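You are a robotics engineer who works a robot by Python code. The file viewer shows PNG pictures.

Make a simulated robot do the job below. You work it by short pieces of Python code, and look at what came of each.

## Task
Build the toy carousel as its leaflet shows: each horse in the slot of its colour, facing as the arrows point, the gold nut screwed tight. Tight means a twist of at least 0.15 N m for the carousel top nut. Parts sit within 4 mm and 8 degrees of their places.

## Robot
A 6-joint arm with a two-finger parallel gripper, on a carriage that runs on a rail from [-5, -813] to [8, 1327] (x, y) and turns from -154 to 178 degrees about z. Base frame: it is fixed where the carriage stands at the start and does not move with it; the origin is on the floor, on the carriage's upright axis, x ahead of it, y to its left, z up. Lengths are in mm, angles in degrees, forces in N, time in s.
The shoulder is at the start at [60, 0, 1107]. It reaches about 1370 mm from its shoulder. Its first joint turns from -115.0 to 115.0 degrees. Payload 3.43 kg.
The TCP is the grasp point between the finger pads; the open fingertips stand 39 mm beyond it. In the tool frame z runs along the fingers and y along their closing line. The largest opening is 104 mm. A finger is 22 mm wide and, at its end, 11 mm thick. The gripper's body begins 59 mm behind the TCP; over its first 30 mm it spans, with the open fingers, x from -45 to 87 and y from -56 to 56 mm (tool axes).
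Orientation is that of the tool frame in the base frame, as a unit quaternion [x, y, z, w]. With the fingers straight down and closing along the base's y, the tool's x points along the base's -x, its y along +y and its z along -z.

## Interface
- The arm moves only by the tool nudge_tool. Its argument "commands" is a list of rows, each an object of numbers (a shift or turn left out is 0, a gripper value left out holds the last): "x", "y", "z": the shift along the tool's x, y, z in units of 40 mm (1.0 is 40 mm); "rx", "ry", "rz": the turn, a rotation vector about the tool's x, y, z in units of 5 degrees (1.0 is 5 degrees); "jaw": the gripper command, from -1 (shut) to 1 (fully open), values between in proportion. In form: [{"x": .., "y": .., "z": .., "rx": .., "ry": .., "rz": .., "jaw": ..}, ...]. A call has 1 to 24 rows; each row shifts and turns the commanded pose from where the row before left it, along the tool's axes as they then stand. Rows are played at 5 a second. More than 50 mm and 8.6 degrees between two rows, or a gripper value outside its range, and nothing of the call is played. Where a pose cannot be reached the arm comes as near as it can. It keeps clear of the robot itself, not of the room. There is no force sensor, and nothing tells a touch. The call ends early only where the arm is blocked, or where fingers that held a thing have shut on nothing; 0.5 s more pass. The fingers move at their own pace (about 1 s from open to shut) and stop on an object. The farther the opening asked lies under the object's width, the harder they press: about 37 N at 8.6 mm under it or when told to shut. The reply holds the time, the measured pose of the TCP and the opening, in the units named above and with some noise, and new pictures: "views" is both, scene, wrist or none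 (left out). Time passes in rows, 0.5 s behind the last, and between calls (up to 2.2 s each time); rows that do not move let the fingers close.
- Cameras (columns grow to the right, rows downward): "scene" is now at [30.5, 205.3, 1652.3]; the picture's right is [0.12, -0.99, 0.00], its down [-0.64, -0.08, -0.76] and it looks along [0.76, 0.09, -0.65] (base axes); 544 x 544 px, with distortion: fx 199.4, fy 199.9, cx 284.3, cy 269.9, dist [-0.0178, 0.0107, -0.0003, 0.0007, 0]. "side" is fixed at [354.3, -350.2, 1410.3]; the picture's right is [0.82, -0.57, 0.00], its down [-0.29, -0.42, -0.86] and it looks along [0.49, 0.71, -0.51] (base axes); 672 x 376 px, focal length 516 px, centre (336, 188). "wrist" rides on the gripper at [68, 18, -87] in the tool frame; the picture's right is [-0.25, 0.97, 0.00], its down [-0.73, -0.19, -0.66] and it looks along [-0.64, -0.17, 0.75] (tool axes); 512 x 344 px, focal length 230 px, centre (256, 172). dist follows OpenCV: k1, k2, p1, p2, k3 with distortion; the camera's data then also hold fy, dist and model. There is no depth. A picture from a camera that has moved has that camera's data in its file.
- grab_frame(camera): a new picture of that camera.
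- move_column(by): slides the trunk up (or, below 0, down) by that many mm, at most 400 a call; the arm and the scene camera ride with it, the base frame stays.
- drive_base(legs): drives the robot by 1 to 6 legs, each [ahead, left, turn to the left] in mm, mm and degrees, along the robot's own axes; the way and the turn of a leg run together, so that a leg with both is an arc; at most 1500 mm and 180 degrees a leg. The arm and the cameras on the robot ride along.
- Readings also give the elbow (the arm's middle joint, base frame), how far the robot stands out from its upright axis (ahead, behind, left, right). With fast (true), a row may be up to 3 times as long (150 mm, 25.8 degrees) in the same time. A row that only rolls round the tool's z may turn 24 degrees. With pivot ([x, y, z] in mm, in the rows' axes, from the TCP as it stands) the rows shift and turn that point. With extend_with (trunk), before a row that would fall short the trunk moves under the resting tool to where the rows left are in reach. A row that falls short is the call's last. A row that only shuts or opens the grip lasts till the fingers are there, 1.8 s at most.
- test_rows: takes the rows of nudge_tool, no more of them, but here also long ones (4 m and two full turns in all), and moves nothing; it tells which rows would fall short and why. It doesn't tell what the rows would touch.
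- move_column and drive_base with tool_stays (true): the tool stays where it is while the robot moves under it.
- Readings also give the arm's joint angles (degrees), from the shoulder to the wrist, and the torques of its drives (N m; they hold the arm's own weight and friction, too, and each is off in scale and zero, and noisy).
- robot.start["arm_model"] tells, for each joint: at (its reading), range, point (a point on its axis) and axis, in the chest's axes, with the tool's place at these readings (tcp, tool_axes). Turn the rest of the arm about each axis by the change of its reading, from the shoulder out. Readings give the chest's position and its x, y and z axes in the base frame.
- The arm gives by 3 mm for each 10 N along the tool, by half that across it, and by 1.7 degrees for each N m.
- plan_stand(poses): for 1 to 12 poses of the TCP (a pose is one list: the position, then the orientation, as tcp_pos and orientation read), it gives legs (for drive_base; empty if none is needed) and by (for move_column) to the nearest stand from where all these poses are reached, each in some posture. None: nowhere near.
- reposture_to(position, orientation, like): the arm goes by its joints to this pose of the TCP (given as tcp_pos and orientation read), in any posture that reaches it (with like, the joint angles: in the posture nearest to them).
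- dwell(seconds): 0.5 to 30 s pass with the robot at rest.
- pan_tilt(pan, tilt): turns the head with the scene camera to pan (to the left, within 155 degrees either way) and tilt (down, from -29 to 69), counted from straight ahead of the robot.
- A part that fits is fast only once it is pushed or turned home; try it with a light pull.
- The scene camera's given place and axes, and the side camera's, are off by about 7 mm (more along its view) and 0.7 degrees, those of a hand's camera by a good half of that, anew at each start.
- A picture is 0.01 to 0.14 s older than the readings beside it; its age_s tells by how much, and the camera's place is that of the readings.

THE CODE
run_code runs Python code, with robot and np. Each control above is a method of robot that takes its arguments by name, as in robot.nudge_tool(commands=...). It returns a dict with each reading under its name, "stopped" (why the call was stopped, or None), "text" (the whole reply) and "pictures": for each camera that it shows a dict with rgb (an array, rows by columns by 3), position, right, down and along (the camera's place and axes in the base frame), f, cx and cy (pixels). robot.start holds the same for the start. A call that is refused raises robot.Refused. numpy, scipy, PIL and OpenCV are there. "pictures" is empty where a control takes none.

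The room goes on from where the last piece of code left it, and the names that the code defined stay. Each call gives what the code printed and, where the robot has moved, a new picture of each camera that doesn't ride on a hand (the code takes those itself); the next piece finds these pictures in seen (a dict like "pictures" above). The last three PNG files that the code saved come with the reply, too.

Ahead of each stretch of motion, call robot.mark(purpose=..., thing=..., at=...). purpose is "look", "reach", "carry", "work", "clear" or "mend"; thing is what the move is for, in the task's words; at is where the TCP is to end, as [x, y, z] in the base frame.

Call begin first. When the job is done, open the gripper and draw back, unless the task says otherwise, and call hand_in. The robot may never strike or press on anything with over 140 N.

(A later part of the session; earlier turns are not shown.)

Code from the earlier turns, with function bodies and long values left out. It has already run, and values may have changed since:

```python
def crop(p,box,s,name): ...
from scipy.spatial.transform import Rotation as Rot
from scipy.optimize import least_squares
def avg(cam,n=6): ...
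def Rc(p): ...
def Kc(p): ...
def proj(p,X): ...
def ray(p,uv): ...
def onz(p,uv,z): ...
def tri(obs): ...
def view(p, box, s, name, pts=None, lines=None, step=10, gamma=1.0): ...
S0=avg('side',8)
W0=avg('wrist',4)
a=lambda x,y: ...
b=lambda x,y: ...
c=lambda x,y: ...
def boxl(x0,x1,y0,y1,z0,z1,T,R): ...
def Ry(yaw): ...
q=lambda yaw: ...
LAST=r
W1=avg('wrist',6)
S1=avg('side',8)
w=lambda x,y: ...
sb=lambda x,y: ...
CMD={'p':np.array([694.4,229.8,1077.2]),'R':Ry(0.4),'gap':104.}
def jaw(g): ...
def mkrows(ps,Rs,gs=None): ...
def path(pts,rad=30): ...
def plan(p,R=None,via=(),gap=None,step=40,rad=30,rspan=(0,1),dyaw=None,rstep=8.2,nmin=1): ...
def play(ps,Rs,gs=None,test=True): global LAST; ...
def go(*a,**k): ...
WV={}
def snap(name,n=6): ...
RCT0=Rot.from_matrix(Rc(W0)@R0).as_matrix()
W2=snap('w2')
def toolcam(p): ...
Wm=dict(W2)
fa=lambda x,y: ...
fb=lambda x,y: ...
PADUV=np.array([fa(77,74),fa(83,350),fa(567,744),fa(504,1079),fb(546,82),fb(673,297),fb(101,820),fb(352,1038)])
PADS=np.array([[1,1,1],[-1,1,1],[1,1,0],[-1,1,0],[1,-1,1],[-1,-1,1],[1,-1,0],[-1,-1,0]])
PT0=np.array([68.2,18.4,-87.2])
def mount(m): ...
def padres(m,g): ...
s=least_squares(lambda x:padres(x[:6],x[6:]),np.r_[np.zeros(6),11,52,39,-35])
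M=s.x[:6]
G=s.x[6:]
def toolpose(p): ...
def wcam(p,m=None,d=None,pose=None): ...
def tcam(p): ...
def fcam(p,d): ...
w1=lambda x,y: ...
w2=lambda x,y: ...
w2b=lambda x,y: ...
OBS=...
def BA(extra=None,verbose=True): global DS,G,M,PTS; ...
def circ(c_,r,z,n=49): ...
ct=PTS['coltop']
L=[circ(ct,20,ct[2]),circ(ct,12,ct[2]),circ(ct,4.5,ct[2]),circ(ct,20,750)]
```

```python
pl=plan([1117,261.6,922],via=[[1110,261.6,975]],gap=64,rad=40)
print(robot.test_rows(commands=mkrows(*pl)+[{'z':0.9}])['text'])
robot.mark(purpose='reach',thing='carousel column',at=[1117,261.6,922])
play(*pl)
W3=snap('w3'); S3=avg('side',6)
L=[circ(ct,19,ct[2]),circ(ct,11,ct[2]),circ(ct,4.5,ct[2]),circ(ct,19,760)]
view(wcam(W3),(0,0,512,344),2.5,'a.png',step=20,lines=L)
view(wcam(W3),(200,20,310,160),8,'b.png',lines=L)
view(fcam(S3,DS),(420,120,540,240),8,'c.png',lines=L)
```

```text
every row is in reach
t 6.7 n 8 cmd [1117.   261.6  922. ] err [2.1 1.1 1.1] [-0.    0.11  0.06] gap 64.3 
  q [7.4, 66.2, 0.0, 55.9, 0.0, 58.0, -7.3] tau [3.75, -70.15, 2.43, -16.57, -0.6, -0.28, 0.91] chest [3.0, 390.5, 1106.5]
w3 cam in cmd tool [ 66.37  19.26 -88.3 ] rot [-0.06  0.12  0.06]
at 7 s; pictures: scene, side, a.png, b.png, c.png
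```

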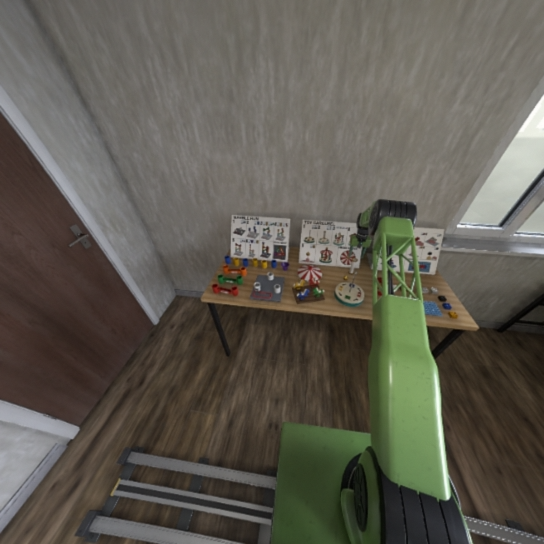

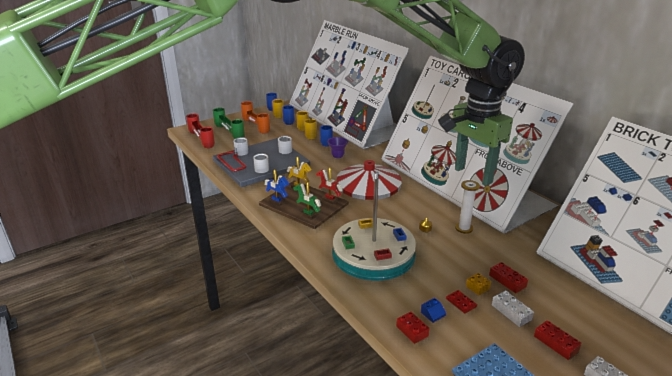

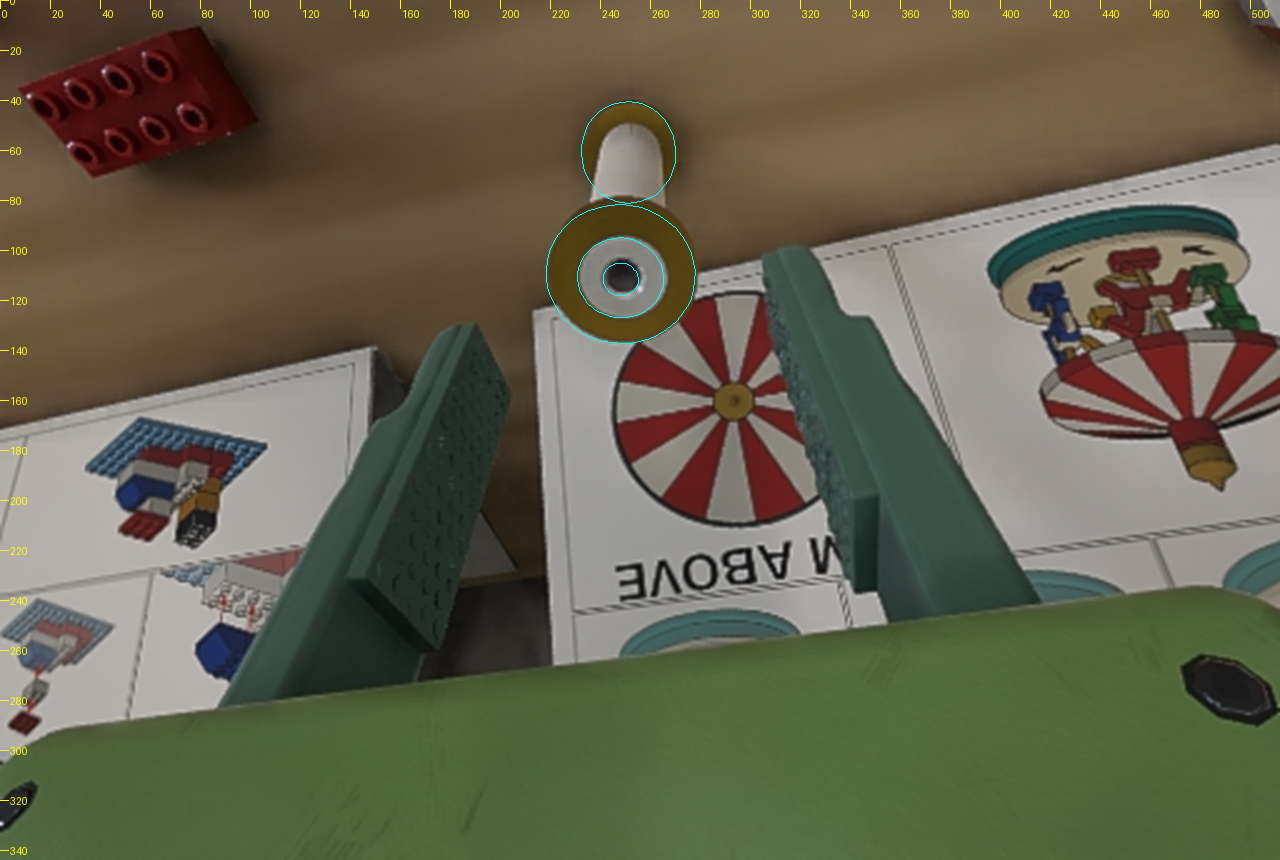

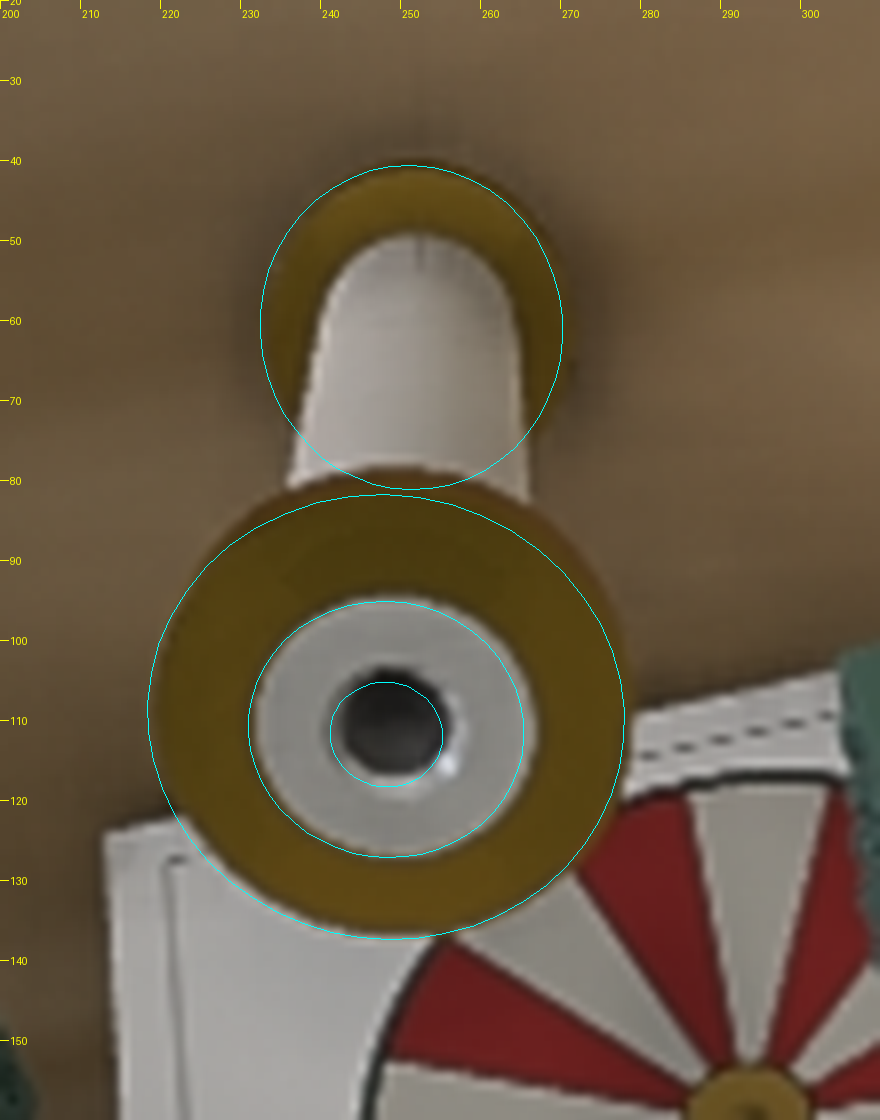

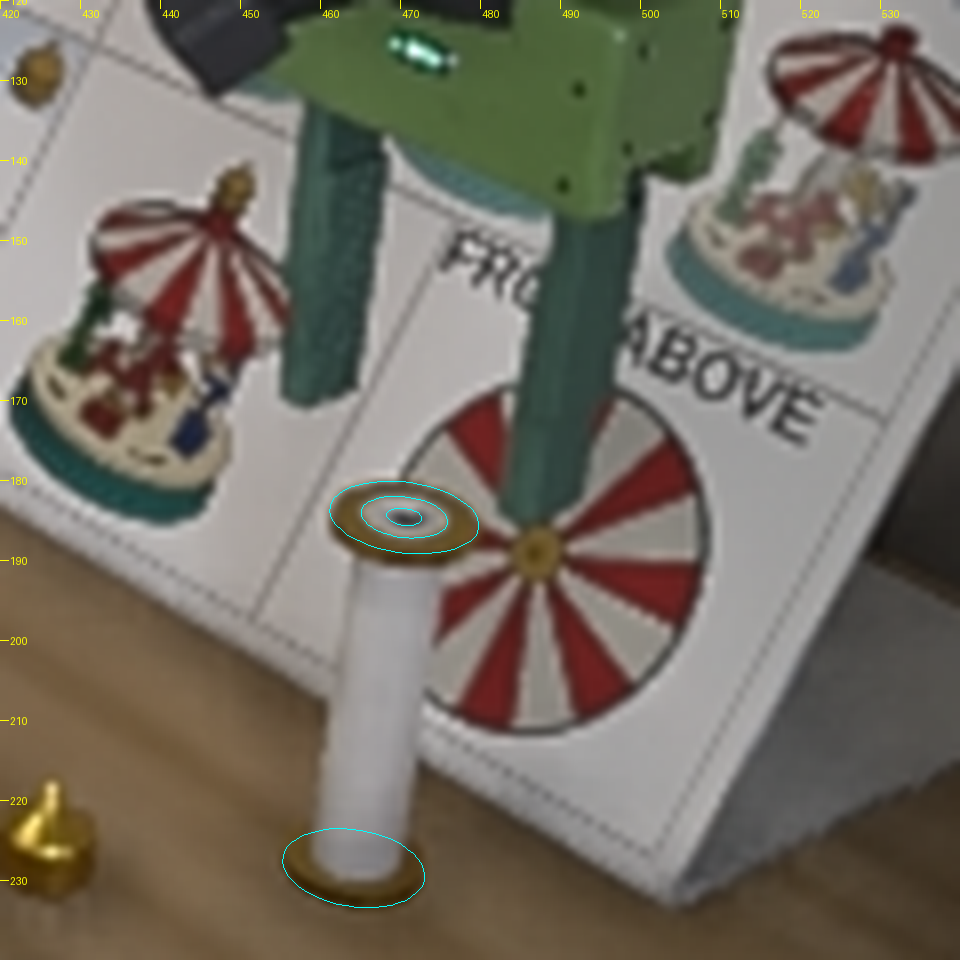

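```python
w3=lambda x,y:(200+x/8,20+y/8)
OBS['coltop']['w3']=w3(396,733); OBS['leafc']['w3']=w3(102,833)
OBS['leafm']={'w3':w3(752,1114),'w2':w2b(458,749),'S':sb(782,262)}
BA(verbose=False); ct=PTS['coltop']; print(ct,PTS['rodtop'])
robot.mark(purpose='reach',thing='carousel column',at=[1116,262,891])
go([ct[0]-1.3,ct[1]-0.8,890],step=25)
W4=snap('w4')
from scipy.ndimage import map_coordinates, gaussian_filter
def edges(cam,X,Xn,rng=3.,sign=0,ch=None,minmag=4):
    # X points, Xn neighbours along the curve; gives the edge points and normals
    im=cam['f32']; u=proj(cam,X); t=proj(cam,Xn)-u; t/=np.linalg.norm(t,axis=1)[:,None]; n=np.c_[-t[:,1],t[:,0]]
    s=np.arange(-rng-1,rng+1.01,.25); out=np.full(u.shape,np.nan)
    for i in range(len(u)):
        pr=0
        for o in (-.7,0,.7):
            q=u[i]+s[:,None]*n[i]+o*t[i]
            pr=pr+np.stack([map_coordinates(im[...,k],[q[:,1]-.5,q[:,0]-.5],order=1,mode='nearest') for k in range(3)],1)/3
        if not(2<u[i,0]<im.shape[1]-2 and 2<u[i,1]<im.shape[0]-2): continue
        g=np.gradient(gaussian_filter(pr,(2,0),mode='nearest'),.25,axis=0)
        m=np.linalg.norm(g,axis=1) if ch is None else np.abs(g@ch)
        j=4+np.argmax(m[4:-4])
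        if m[j]<minmag or m[j]<m[j-1] or m[j]<m[j+1]: continue
        dj=.5*(m[j-1]-m[j+1])/(m[j-1]-2*m[j]+m[j+1]-1e-9)
        out[i]=u[i]+(s[j]+.25*dj)*n[i]
    return out,n
def efit(model,x0,prior=None,rngs=(4,2.5,1.5),sig=.3):
    # model(x) -> list of (cam,X,Xn)
    x=np.array(x0,float)
    for rg in rngs:
        E=[edges(c_,X,Xn,rg) for c_,X,Xn in model(x)]
        def res(x):
            o=[]
            for (c_,X,Xn),(e,n) in zip(model(x),E):
                ok=~np.isnan(e[:,0]); o.append((((proj(c_,X)-e)*n).sum(1))[ok]/sig)
            if prior: o.append(np.atleast_1d(prior(x)))
            return np.concatenate(o)
        s=least_squares(res,x,loss='cauchy',f_scale=1.5); x=s.x
    sd=np.sqrt(np.diag(np.linalg.pinv(s.jac.T@s.jac)))
    print('fit',x,'+-',sd,'n',len(s.fun),'med',round(np.median(np.abs(s.fun))*sig,2))
    return x
def arc(c_,r,a0=0,a1=360,n=40,R=np.eye(3)):
    t=np.radians(np.linspace(a0,a1,n)); f=lambda t:np.array(c_)+np.c_[r*np.cos(t),r*np.sin(t),0*t]@R.T
    return f(t),f(t+.01)
def seg(A,B,n=10,m=.1):
    A=np.array(A,float);B=np.array(B,float); t=np.linspace(m,1-m,n)[:,None]
    return A+t*(B-A),A+(t+.005)*(B-A)
def cyl(cam,A,B,r,n=15,m=.05):
    A=np.array(A,float);B=np.array(B,float); ax=(B-A)/np.linalg.norm(B-A)
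    v=cam['position']-A; v=v-ax*(v@ax); D=np.linalg.norm(v); v/=D; w_=np.cross(ax,v); c_=r/D; s_=np.sqrt(1-c_*c_)
    return [(cam,*seg(A+r*(c_*v+k*s_*w_),B+r*(c_*v+k*s_*w_),n,m)) for k in (1,-1)]
def colmodel(cam,full=True):
    def f(x):
        Rr=Rot.from_rotvec([x[3],x[4],0],degrees=True).as_matrix(); c_=x[:3]; z=Rr[:,2]
        return [(cam,*arc(c_,x[5],R=Rr)),(cam,*arc(c_,x[6],130,235,20,R=Rr)),(cam,*arc(c_+z*x[8],x[7],-50,85,20,R=Rr))]+cyl(cam,c_+z*60,c_+z*100,x[7])
    return f
c3=wcam(W3); x3=efit(colmodel(tcam(W3)),np.r_[(ct-c3['t'])@c3['Rt'],0,0,11,19,12,106],prior=lambda x:[(x[2]-((ct-c3['t'])@c3['Rt'])[2])/.5,x[3]/.1,x[4]/.1])
c4=wcam(W4); print('pred',(ct-c4['t'])@c4['Rt'])
m4=colmodel(tcam(W4)); x4=efit(m4,np.r_[(ct-c4['t'])@c4['Rt'],x3[3:]],prior=lambda x:np.r_[(x[5:]-x3[5:])/[.01,.01,.01,.2],x[3]/.1,x[4]/.1])
view(tcam(W4),(150,40,370,220),5,'a.png',lines=[m[1] for m in m4(x4)])
```

```text
M [-1.96  2.46  2.76  0.01  0.42 -0.1 ] +- [0.64 0.31 1.27 0.09 0.11 0.09] G [ 10.46  52.54  38.59 -30.26] DS [-0.39  4.53 -1.32  0.34  0.16 -0.12] rms 0.5134725449037267
w1 [-0.05 -0.01  0.02 -0.06 -0.01 -0.03] tool-cmd [0.14 0.47 0.05] maxres 0.48705567604196176
w2 [ 0.03  0.18 -0.    0.01 -0.    0.1 ] tool-cmd [-1.62  0.14  2.28] maxres 0.2940282410590953
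w3 [ 0.02 -0.2  -0.01  0.03 -0.   -0.03] tool-cmd [1.89 0.81 1.01] maxres 0.28801594831685406
[1115.83  262.26  871.15] [896.66 305.16 948.34]
t 7.7 n 3 cmd [1114.53  261.46  890.  ] err [-0.13 -0.06 -0.4 ] [0.   0.   0.06] gap 64.3 
  q [7.4, 67.6, 0.0, 57.0, 0.0, 55.5, -7.4] tau [4.36, -70.75, 3.21, -16.7, -0.72, -0.29, 0.76] chest [3.0, 390.6, 1106.5]
w4 cam in cmd tool [ 67.51  18.41 -87.1 ] rot [0.   0.2  0.02]
fit [  2.94  -0.2   51.86  -0.1   -0.01  11.14  19.05  12.18 105.33] +- [0.24 0.09 0.5  0.05 0.1  0.05 0.1  0.07 0.94] n 112 med 0.07
pred [-1.24  0.84 18.48]
fit [ -0.3    0.49  19.13  -0.11   0.07  11.13  19.05  12.18 105.43] +- [0.12 0.05 0.18 0.04 0.06 0.01 0.01 0.01 0.22] n 116 med 0.08
at 8 s; pictures: scene, side, a.png
```

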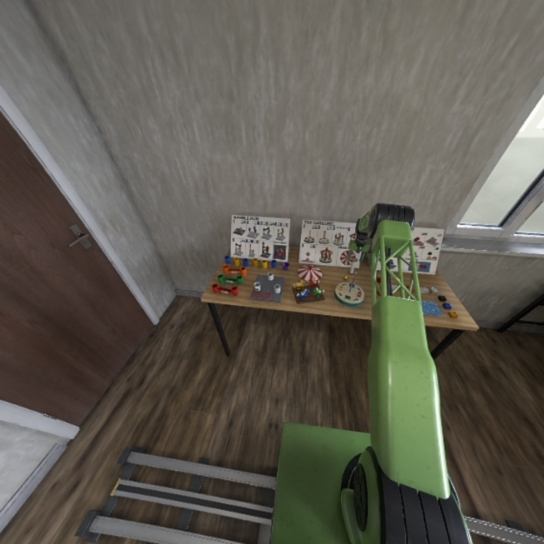

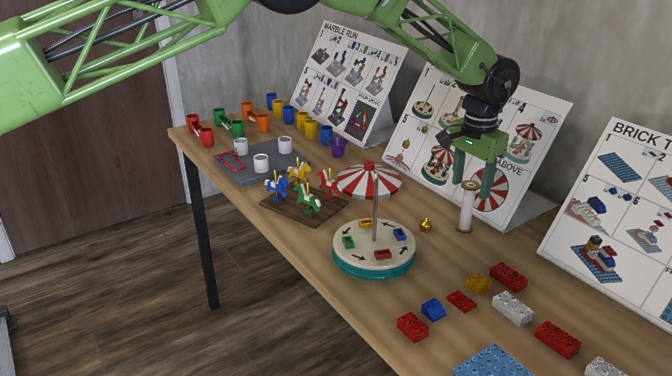

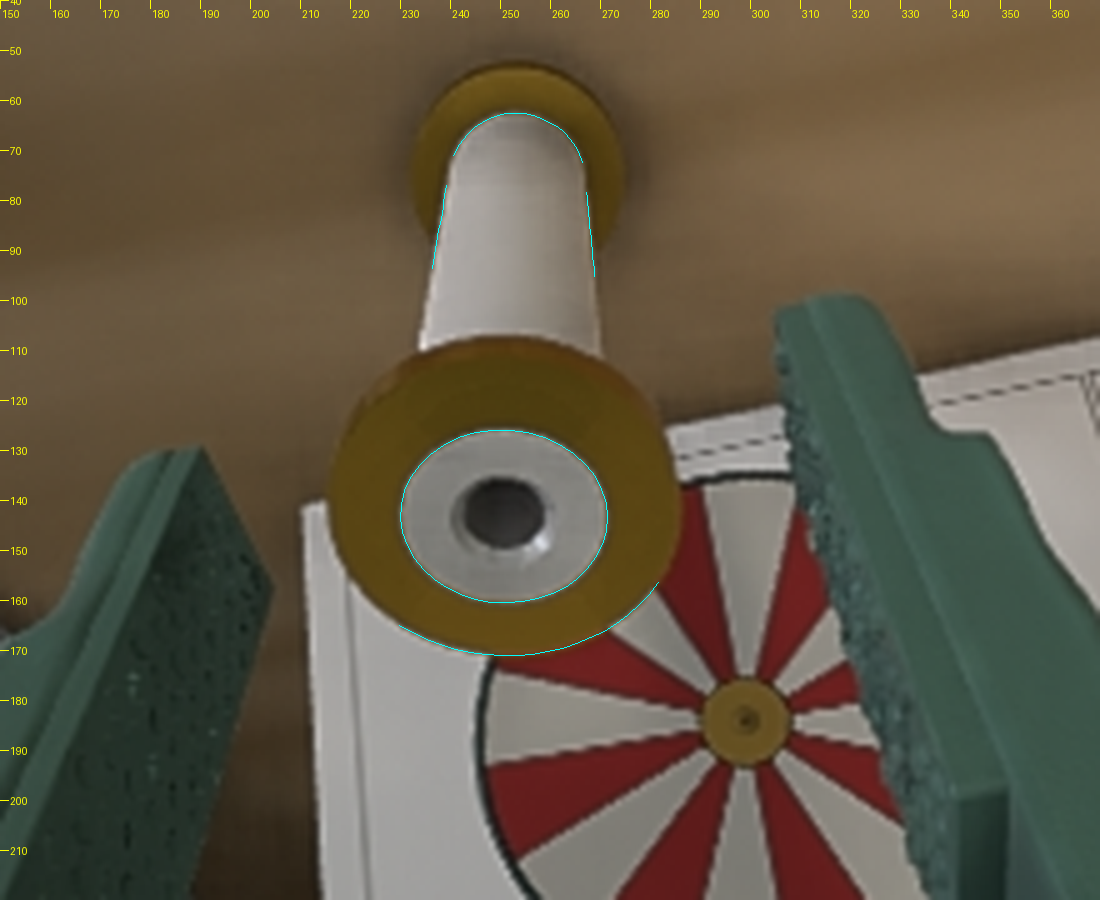

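```python
def grip(*gs):
    return play([CMD['p'].copy()]*len(gs),[CMD['R']]*len(gs),list(gs))
robot.mark(purpose='reach',thing='carousel column',at=list(CMD['p']))
r=grip(31)
assert 33<r['finger_gap']<40
robot.mark(purpose='carry',thing='carousel column',at=[896.7,305.2,1090])
go([896.7,305.0,1090],via=[[1114.5,261.5,975],[990,287,1105]],rad=55,step=38)
W5=snap('w5'); S5=avg('side',8)
m5=colmodel(tcam(W5)); 
view(wcam(W5),(0,0,512,344),2.5,'a.png',step=20,pts=list(PTS.values()))
view(tcam(W5),(180,0,330,180),6,'b.png',lines=[m[1] for m in m5(x4)])
view(fcam(S5,DS),(340,100,420,210),9,'c.png')
```

```text
t 8.8 n 1 cmd [1114.53  261.46  890.  ] err [-0.13 -0.26 -0.6 ] [0.   0.   0.06] gap 37.4 
  q [7.4, 67.6, 0.0, 57.0, 0.0, 55.5, -7.4] tau [4.24, -71.33, 3.08, -17.08, -0.63, -0.18, 0.82] chest [3.1, 390.6, 1106.5]
t 11.6 n 11 cmd [ 896.7  305.  1090. ] err [-0.5  0.3  1. ] [0.   0.   0.06] gap 30.7 
  q [6.2, 40.4, 0.0, 95.2, 0.0, 44.3, -6.2] tau [4.54, -52.86, 2.72, -14.95, -0.64, -0.17, 0.9] chest [3.2, 390.5, 1106.5]
STOPPED time_s: 11.6
tcp_pos: [896.2, 305.3, 1091.0]
orientation: [-0.004, 1.0, 0.0, 0.0]
finger_gap: 30.7
joint angles: [6.2, 40.4, 0.0, 95.2, 0.0, 44.3, -6.2]
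joint torques: [4.54, -52.86, 2.72, -14.95, -0.64, -0.17, 0.9]
elbow: [544.0, 343.3, 1605.0]
joints allow a turn about the tool's z of: [170.0, -160.0]
trunk travel left (down, up): [-722.0, 268.0]
robot x, y, heading: [1.8, 390.0, 0.3]
stands out: [956.0, 291.0, 1168.0, 1435.0]
chest position: [3.2, 390.5, 1106.5]
chest axes: [[1.0, 0.0068, -0.0001], [-0.0068, 1.0, 0.0], [0.0001, 0.0, 1.0]]
head pan, tilt: [6.7, 40.2]
stopped in row 11: the held thing left the tool; the commanded pose is now the measured one
w5 cam in cmd tool [ 70.32  18.36 -86.25] rot [-0.04  0.13  0.11]
at 13 s; pictures: scene, side, a.png, b.png, c.png
```

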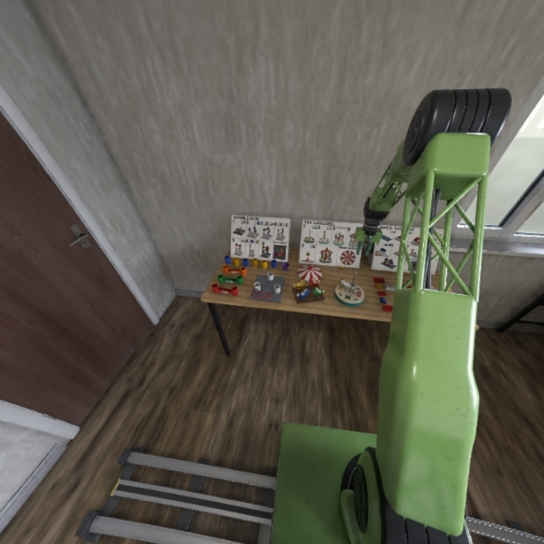

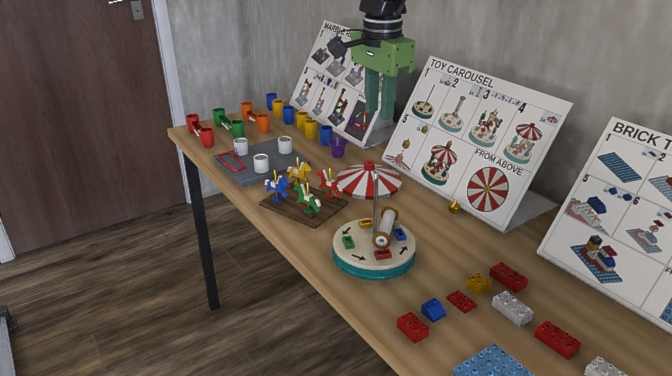

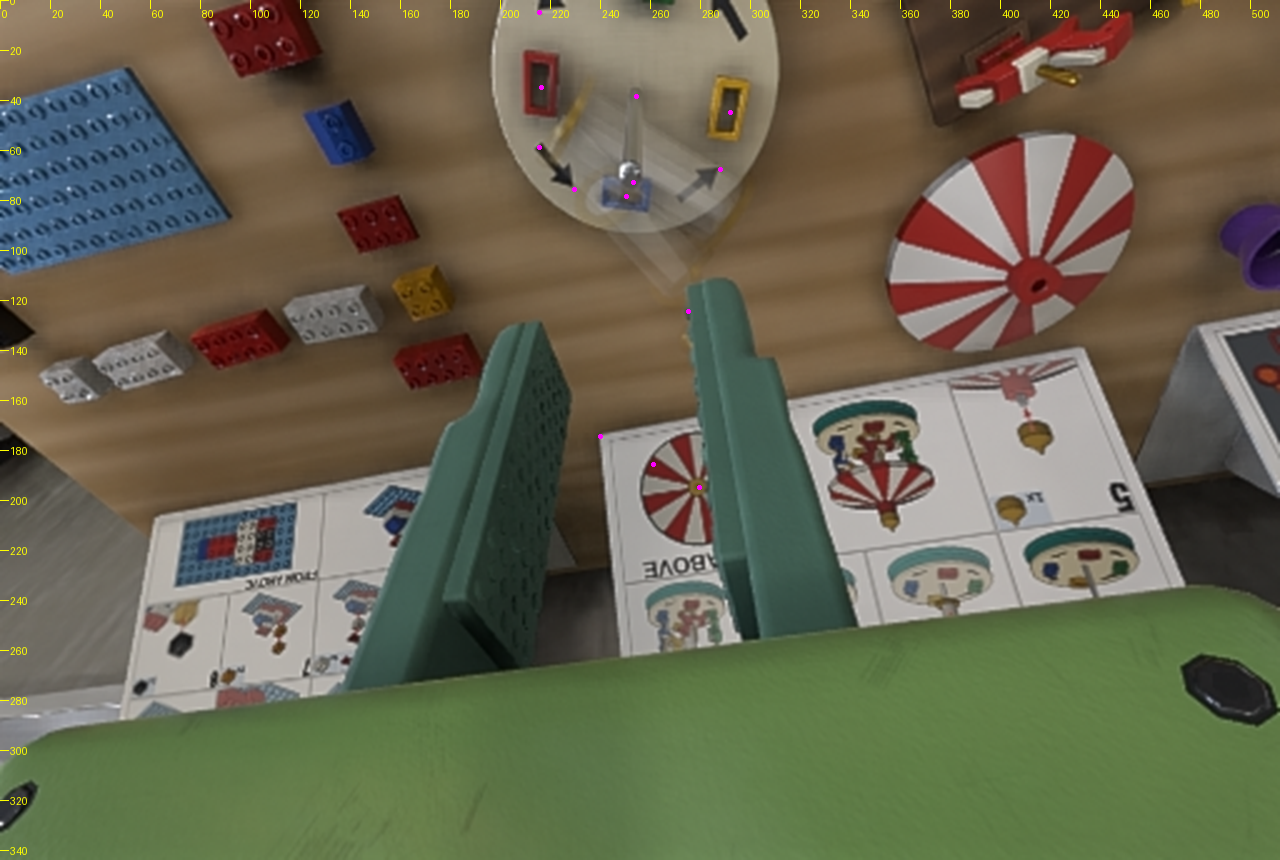

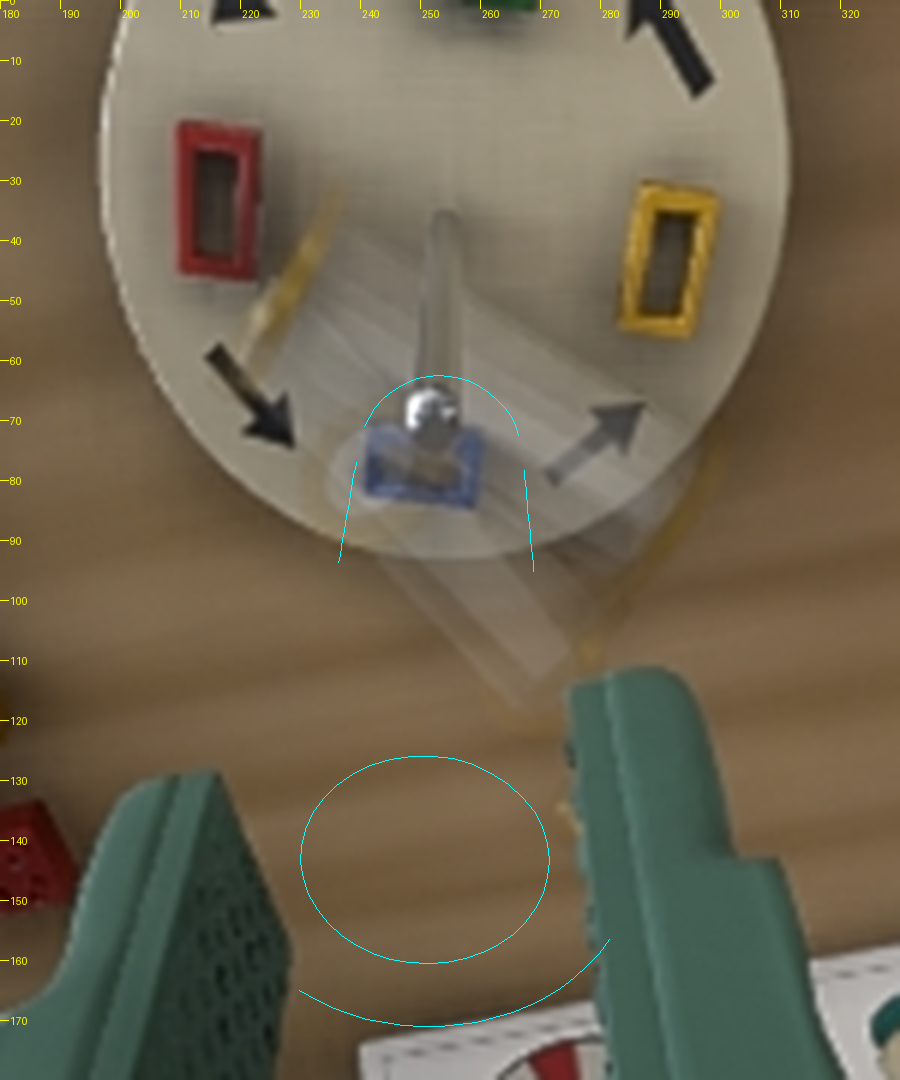

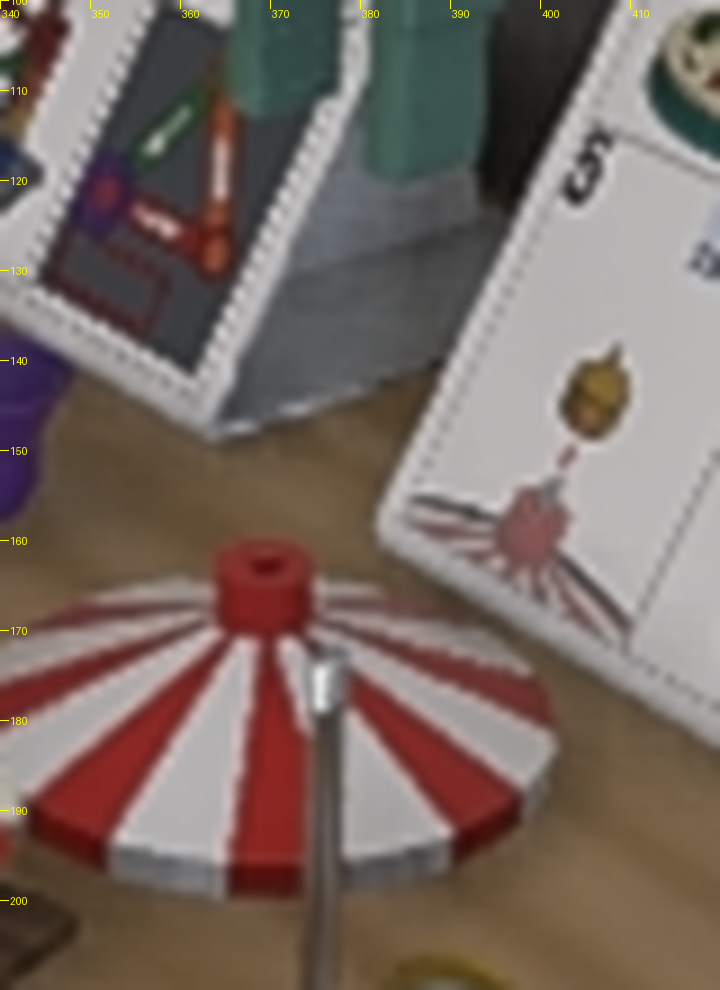

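```python
CMD['p']=np.array(LAST['tcp_pos']); 
W6=snap('w6'); S6=avg('side',8); C6=avg('scene',6)
view(wcam(W6),(0,0,512,344),2.5,'a.png',step=20,pts=list(PTS.values()))
view(W6,(180,0,330,150),7,'b.png')
view(S6,(320,150,490,290),7,'c.png')
```

```text
w6 cam in cmd tool [ 69.68  18.09 -85.2 ] rot [-0.04  0.15  0.11]
at 13 s; pictures: a.png, b.png, c.png
```

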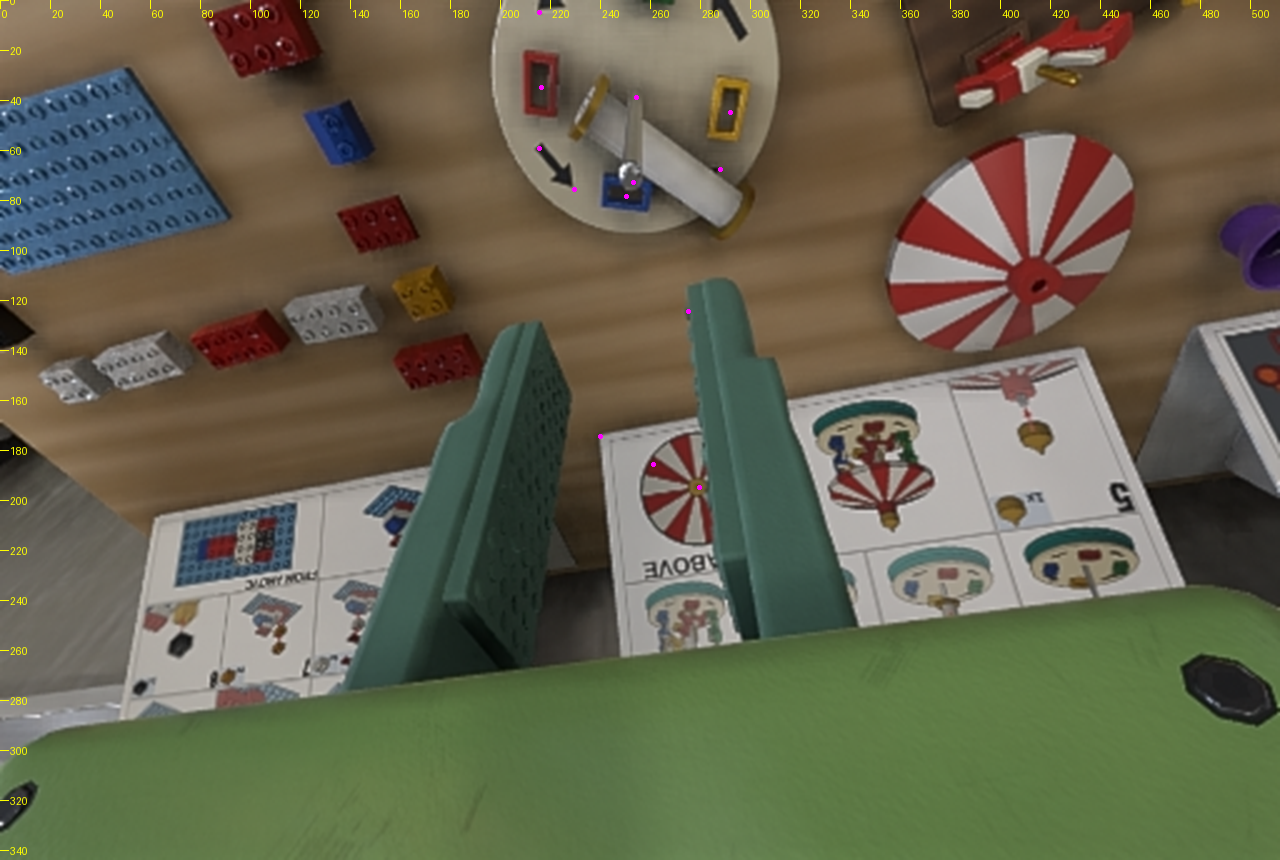

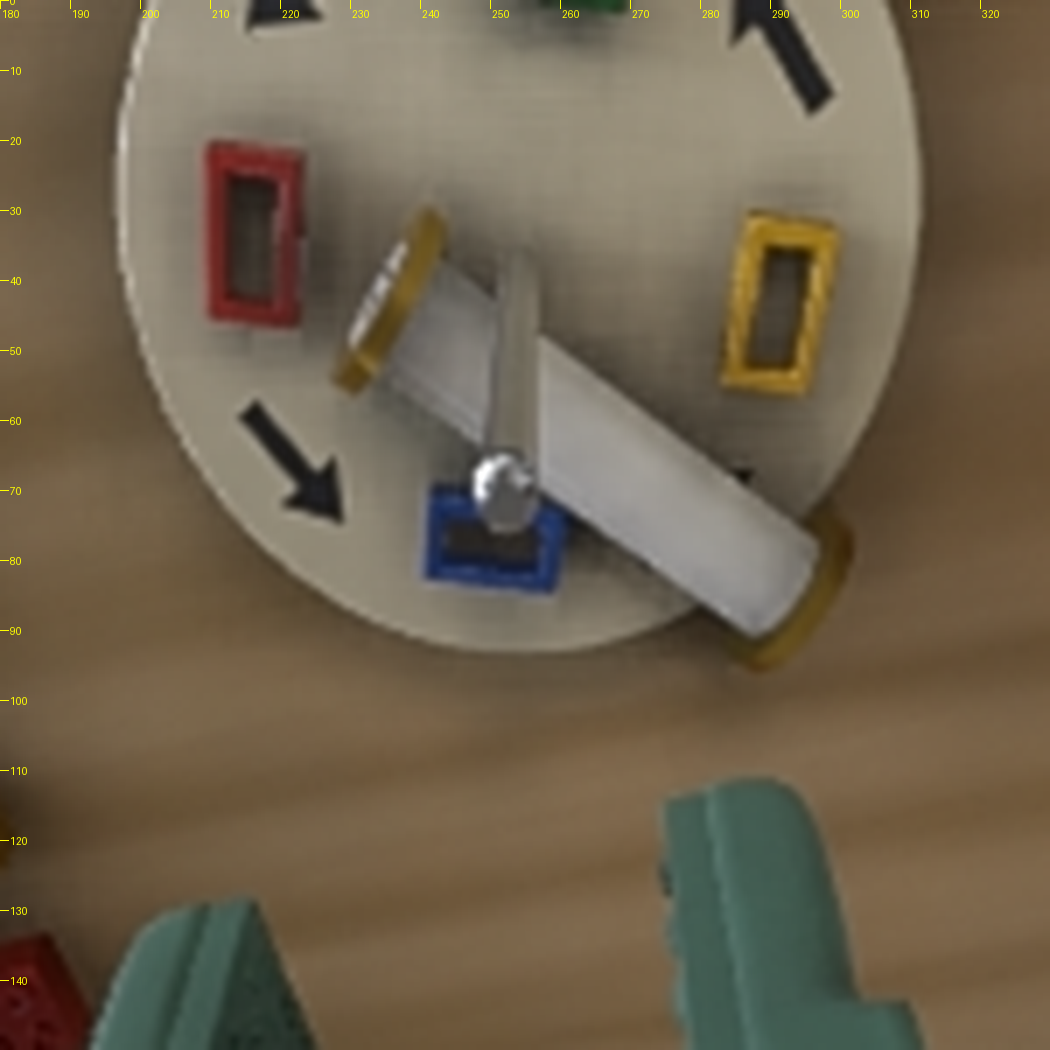

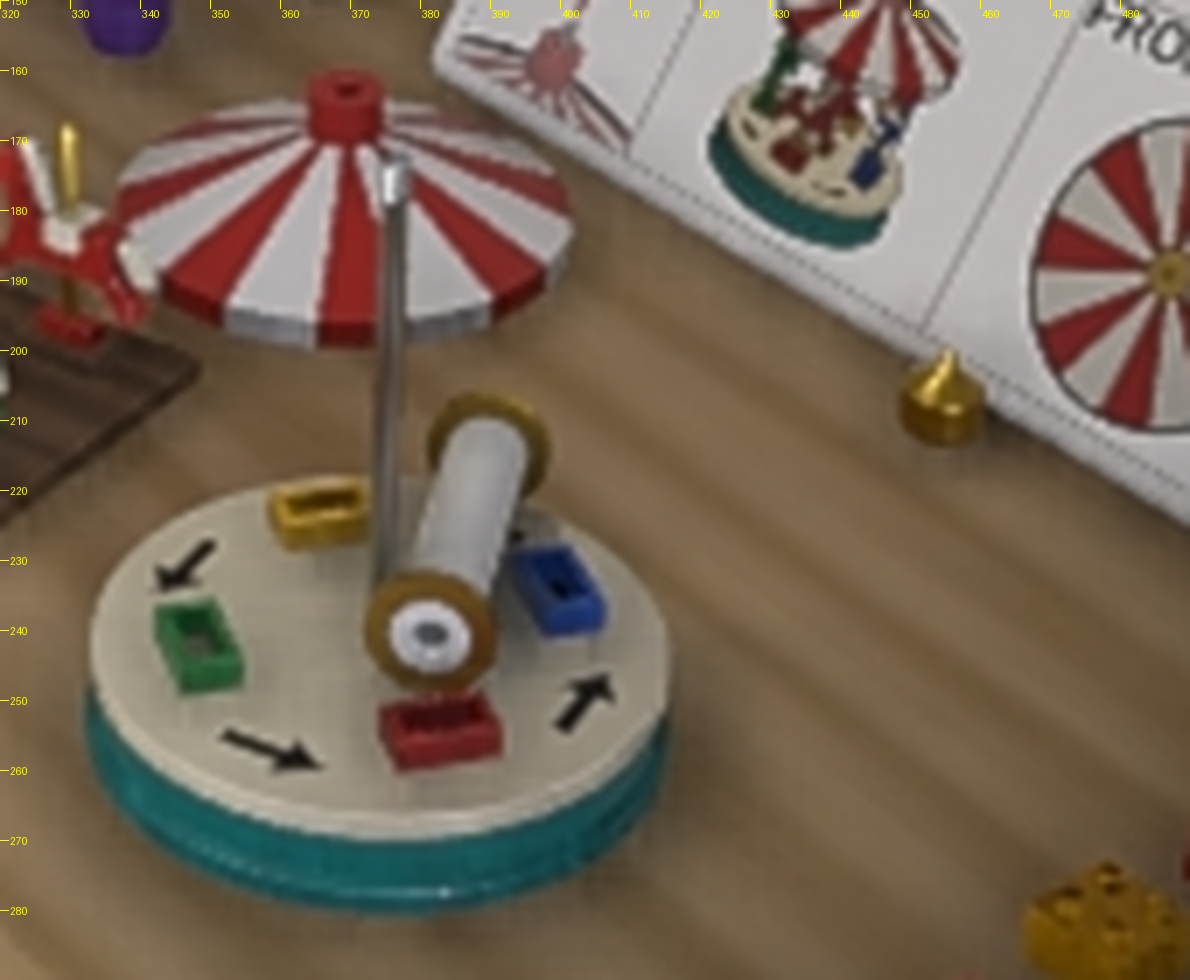

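```python
w6=lambda x,y:(180+x/7,y/7)
for k,u in {'rodtop':(508,505),'sr':(255,236),'sb':(494,548),'sy':(783,306),'arr1':(344,524),'arr1t':(248,408),'arr0':(246,30)}.items(): OBS[k]['w6']=w6(*u)
OBS['leafc']['w6']=(180+358/6,1046/6)
BA(verbose=False)
c6=wcam(W6); s6=fcam(S6,DS)
A,e=tri([(c6,w6(377,290)),(s6,a(431,635))]); print(A,e)
B,e=tri([(c6,w6(797,590)),(s6,a(490,449))]); print(B,e,np.linalg.norm(B-A))
def dirv(az,el): az,el=np.radians([az,el]); return np.array([np.cos(az)*np.cos(el),np.sin(az)*np.cos(el),np.sin(el)])
def frame(z):
    x=np.cross([0,0,1.],z); x/=np.linalg.norm(x); return np.c_[x,np.cross(z,x),z]
d=(B-A)/np.linalg.norm(B-A)
def lying(x):
    d=dirv(x[3],x[4]);A=x[:3]
    return cyl(c6,A+d*35,A+d*100,12.1)+cyl(s6,A+d*40,A+d*100,12.1)+[(s6,*arc(A,11.1,R=frame(d))),(c6,*arc(A+d*105.5,12.1,20,160,R=frame(d)))]
xl=efit(lying,np.r_[A,np.degrees(np.arctan2(d[1],d[0])),np.degrees(np.arcsin(d[2]))],rngs=(2,1.5,1.5))
A=xl[:3];d=dirv(*xl[3:]);B=A+110*d; print(A,B)
def collines(A,d): return [arc(A+d*t,r,R=frame(d+[1e-6,0,0]))[0] for t,r in [(0,19),(4.5,19),(105.5,19),(110,19),(0,4.5)]]
view(c6,(200,10,320,110),9,'a.png',lines=collines(A,d)); view(s6,(350,195,420,265),12,'b.png',lines=collines(A,d))
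print('nut',onz(s6,a(947,350),PTS['nuttip'][2]),PTS['leafc'],onz(s6,(381.5,159.5),760))
AM=robot.start['arm_model']; QA=np.array(AM['at']); QR=np.array(AM['range']); JP=np.array(AM['point']); JA=np.array(AM['axis'])
CH=np.array([3.1,390.5,1106.5]); CHR=Rot.from_euler('z',.39,degrees=True).as_matrix()
JI=[0,1,3,4,5,6]
def fk(q6):
    R=np.eye(3);t=np.zeros(3);pts=[]
    for j,qq in zip(JI,q6):
        pts.append(CH+CHR@(R@JP[j]+t))
        Rj=Rot.from_rotvec(JA[j]/np.linalg.norm(JA[j])*(qq-QA[j]),degrees=True).as_matrix()
        t=R@(JP[j]-Rj@JP[j])+t; R=R@Rj
    return CH+CHR@(R@np.array(AM['tcp'])+t),CHR@R@np.diag([-1.,1,-1]),pts
def ik(p,R,q0):
    def f(q):
        a_,b_,_=fk(q); return np.r_[a_-p,Rot.from_matrix(b_@R.T).as_rotvec(degrees=True)*5]
    s=least_squares(f,q0); return s.x,np.abs(s.fun).max()
def qnow(): return np.array(LAST['joint angles'])[JI]
print(fk(qnow())[0],LAST['tcp_pos'])
rod=PTS['rodtop']; yv=np.cross([0,0,1],d); yv/=np.linalg.norm(yv)
for k in ['rodbot','sr','sb','sy']: print(k,(PTS[k]-A)@d,(PTS[k]-A)@yv,PTS[k])
```

```text
M [-1.91  2.43  2.82  0.01  0.39 -0.12] +- [0.63 0.3  1.27 0.08 0.11 0.09] G [ 10.46  52.54  38.59 -30.23] DS [-0.5   4.6  -1.06  0.33  0.16 -0.11] rms 0.5337603059662873
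w1 [-0.16 -0.05 -0.02 -0.07  0.02 -0.04] tool-cmd [0.03 0.42 0.01] maxres 0.45704269688320664
w2 [-0.21  0.13  0.04  0.02  0.02  0.08] tool-cmd [-1.85  0.08  2.32] maxres 0.31396899239138065
w3 [-0.12 -0.26 -0.03  0.02  0.01 -0.03] tool-cmd [1.75 0.74 0.99] maxres 0.277487036942631
w6 [ 0.52  0.16  0.02 -0.   -0.07  0.04] tool-cmd [-0.36 -0.04 -1.08] maxres 0.36999884885288026
[891.05 277.23 812.8 ] [array([-0.11,  0.47]), array([-0.3 ,  0.05])]
[974.17 350.54 804.02] [array([-0.18,  0.56]), array([-0.39,  0.1 ])] 111.17545284006654
fit [892.34 278.12 811.23  41.23  -3.43] +- [0.14 0.16 0.21 0.12 0.23] n 139 med 0.08
[892.34 278.12 811.23] [974.92 350.49 804.65]
nut [1146.28  323.32  792.22] [1171.09  199.13  761.44] [1178.64  625.87  760.  ]
[ 896.69  306.05 1091.15] [896.2, 305.3, 1091.0]
rodbot 21.79072778454494 17.625377268587567 [896.41 305.12 794.95]
sr -26.069448473743066 -7.244926297676735 [877.18 255.19 804.58]
sb 46.6145268462895 -29.947454937488136 [946.9  286.11 804.58]
sy 68.8791777304451 43.577969449437454 [915.22 356.11 804.58]
at 13 s; pictures: a.png, b.png
```

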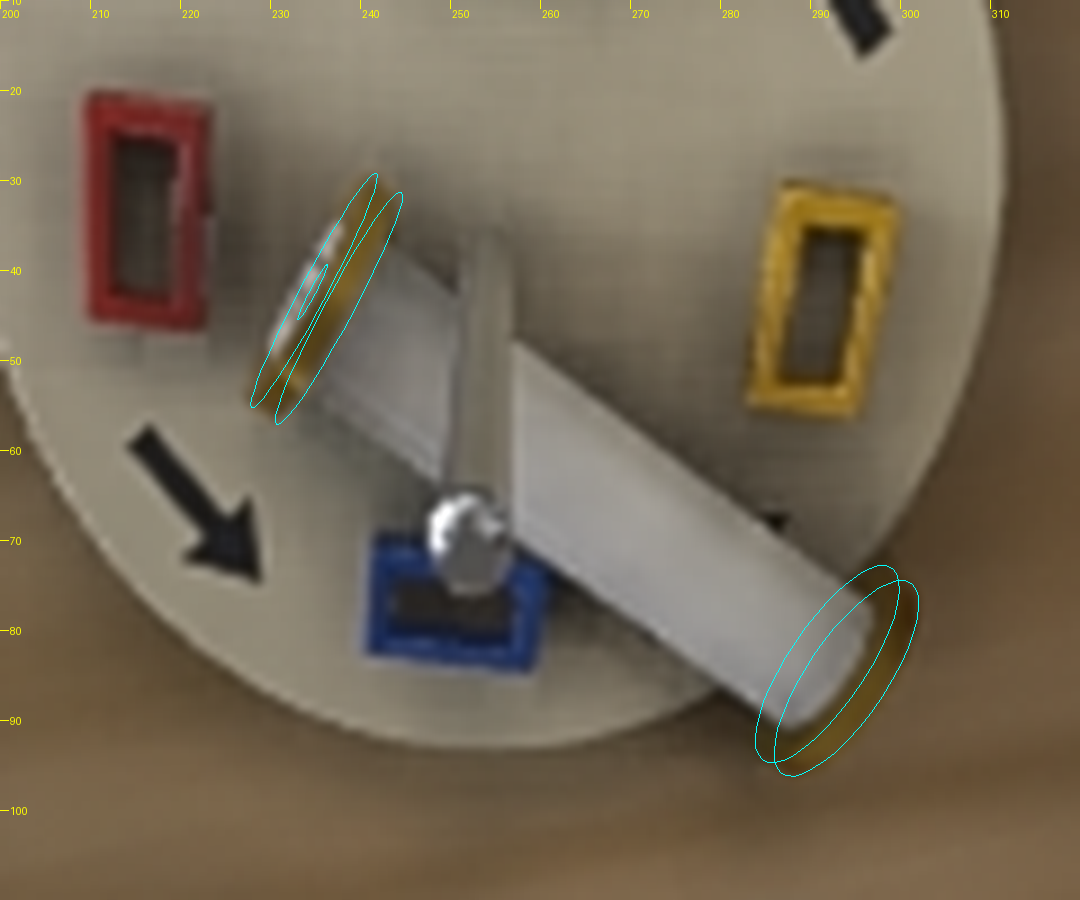

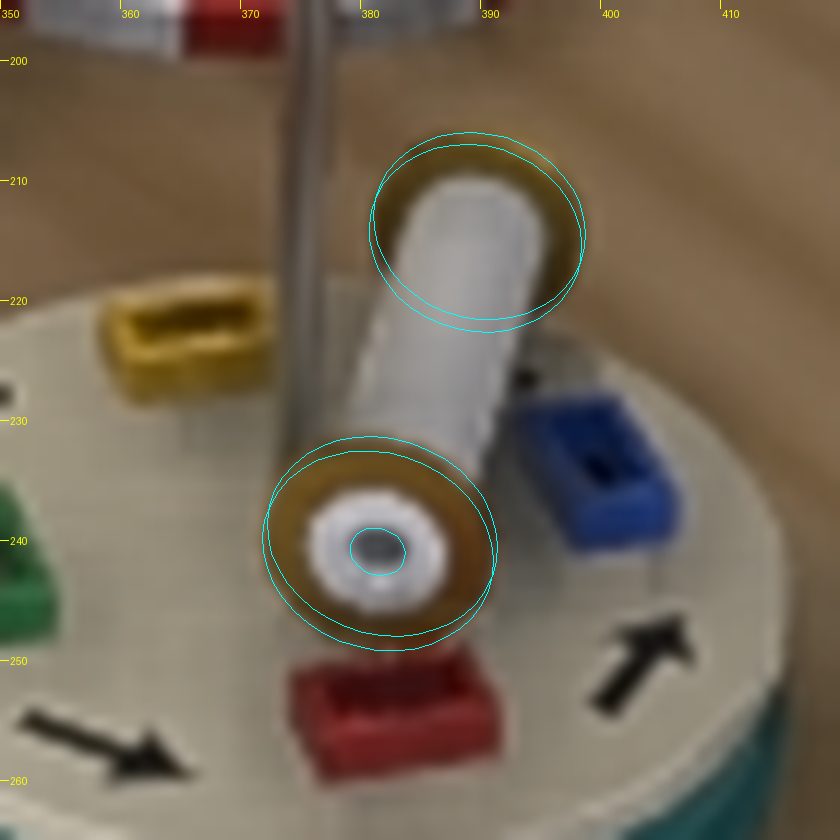

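```python
def Rxz(x,z): x=np.array(x,float);z=np.array(z,float); return np.c_[x,np.cross(z,x),z]
zg=np.cross(d,-yv); Rg=Rxz(d,zg); print(Rg,np.linalg.det(Rg))
gp=A+d*89.5
ph=gp-zg*62
pl=plan(ph,Rg,via=[[ph[0]+3,ph[1]+3,1010]],gap=32,rad=70,rspan=(0,.8))
qq=qnow()
for p_,R_ in zip(*pl[:2]): qq,e=ik(p_,R_,qq)
print(len(pl[0]),qq,e)
for phi in (41,70,90,110):
    Rf=Rxz([0,0,1],dirv(phi,0))
    for z in (1050,884):
        print(phi,z,*ik(np.r_[rod[:2],z]-Rf[:,2]*30,Rf,qq+[0,0,0,-60,30,0]),*ik(np.r_[rod[:2],z]-Rf[:,2]*30,Rf,[10,40,110,-45,-70,150]))
print(robot.test_rows(commands=mkrows(*pl))['text'])
```

```text
[[ 0.75  0.66 -0.04]
 [ 0.66 -0.75 -0.04]
 [-0.06  0.   -1.  ]] 0.9999999999999998
20 [  3.1   57.95  87.28  -3.92  37.3  139.22] 4.206412995699793e-12
41 1050 [ 21.17  51.89 118.51 -62.13 -85.48 188.47] 2.937667886726558e-10 [ 21.17  51.89 118.51 -62.13 -85.48 188.47] 5.684341886080801e-13
41 884 [ 21.17  66.05 114.18 -61.79 -90.11 179.8 ] 4.547473508864641e-13 [ 21.17  66.05 114.18 -61.79 -90.11 179.8 ] 2.2737367544323206e-13
70 1050 [ 23.22  55.62 102.03 -92.62 -91.08 202.32] 6.821210263296962e-13 [ 23.22  55.62 102.03 -92.62 -91.08 202.32] 1.1368683772161603e-12
70 884 [ 23.22  68.22  97.88 -92.75 -90.68 193.88] 2.2737367544323206e-13 [ 23.22  68.22  97.88 -92.75 -90.68 193.88] 3.410605131648481e-13
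90 1050 [ 22.01  59.33  89.28  71.3  101.06  29.55] 2.2737367544323206e-13 [  22.01   59.33   89.26 -108.7  -101.08  209.57] 2.2737367544323206e-13
90 884 [22.01 71.11 85.02 70.07 98.57 22.34] 1.7053025658242404e-13 [  22.01   71.11   85.01 -109.93  -98.58  202.36] 4.08590494771488e-10
110 1050 [ 19.38  63.54  76.44  58.2  113.86  33.12] 2.2737367544323206e-13 [  19.38   63.54   76.43 -121.8  -113.88  213.14] 6.821210263296962e-13
110 884 [ 19.38  74.79  71.85  55.93 110.24  27.09] 1.1368683772161603e-13 [  19.38   74.79   71.83 -124.06 -110.25  207.1 ] 4.547473508864641e-13
every row is in reach
at 13 s; pictures: scene, side
```

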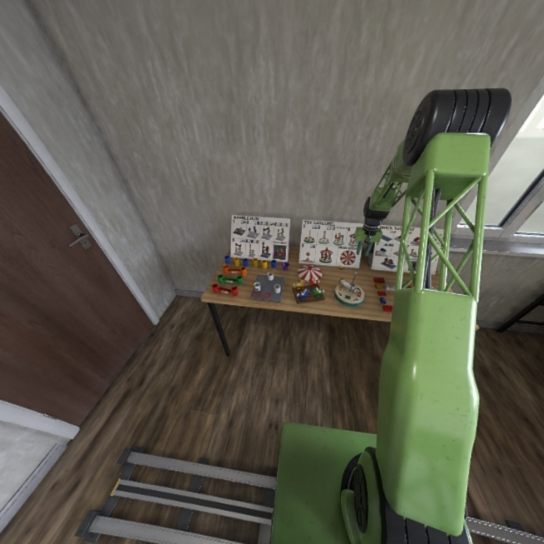

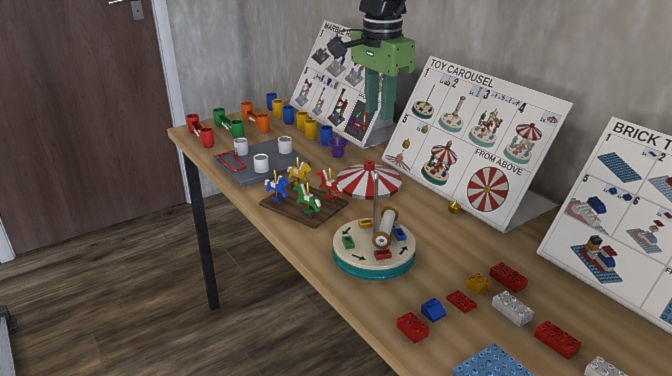

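```python
robot.mark(purpose='mend',thing='carousel column',at=list(ph))
play(*pl)
W7=snap('w7'); S7=avg('side',6)
c7=wcam(W7)
view(c7,(0,0,512,344),2.5,'a.png',step=20,pts=list(PTS.values()),lines=collines(A,d))
view(c7,(150,50,370,280),5,'b.png')
view(S7,(320,150,490,290),7,'c.png')
```

```text
t 17.1 n 20 cmd [962.32 339.45 867.76] err [-3.52  1.65 -2.06] [-0.2   0.05 -0.01] gap 30.7 
  q [3.0, 58.0, 0.0, 87.6, -4.4, 37.1, 139.8] tau [4.81, -64.49, 2.92, -12.91, -0.75, -0.29, 0.96] chest [3.3, 390.6, 1106.5]
w7 cam in cmd tool [ 68.09  14.42 -83.56] rot [-0.23 -0.24  0.05]
at 17 s; pictures: scene, side, a.png, b.png, c.png
```

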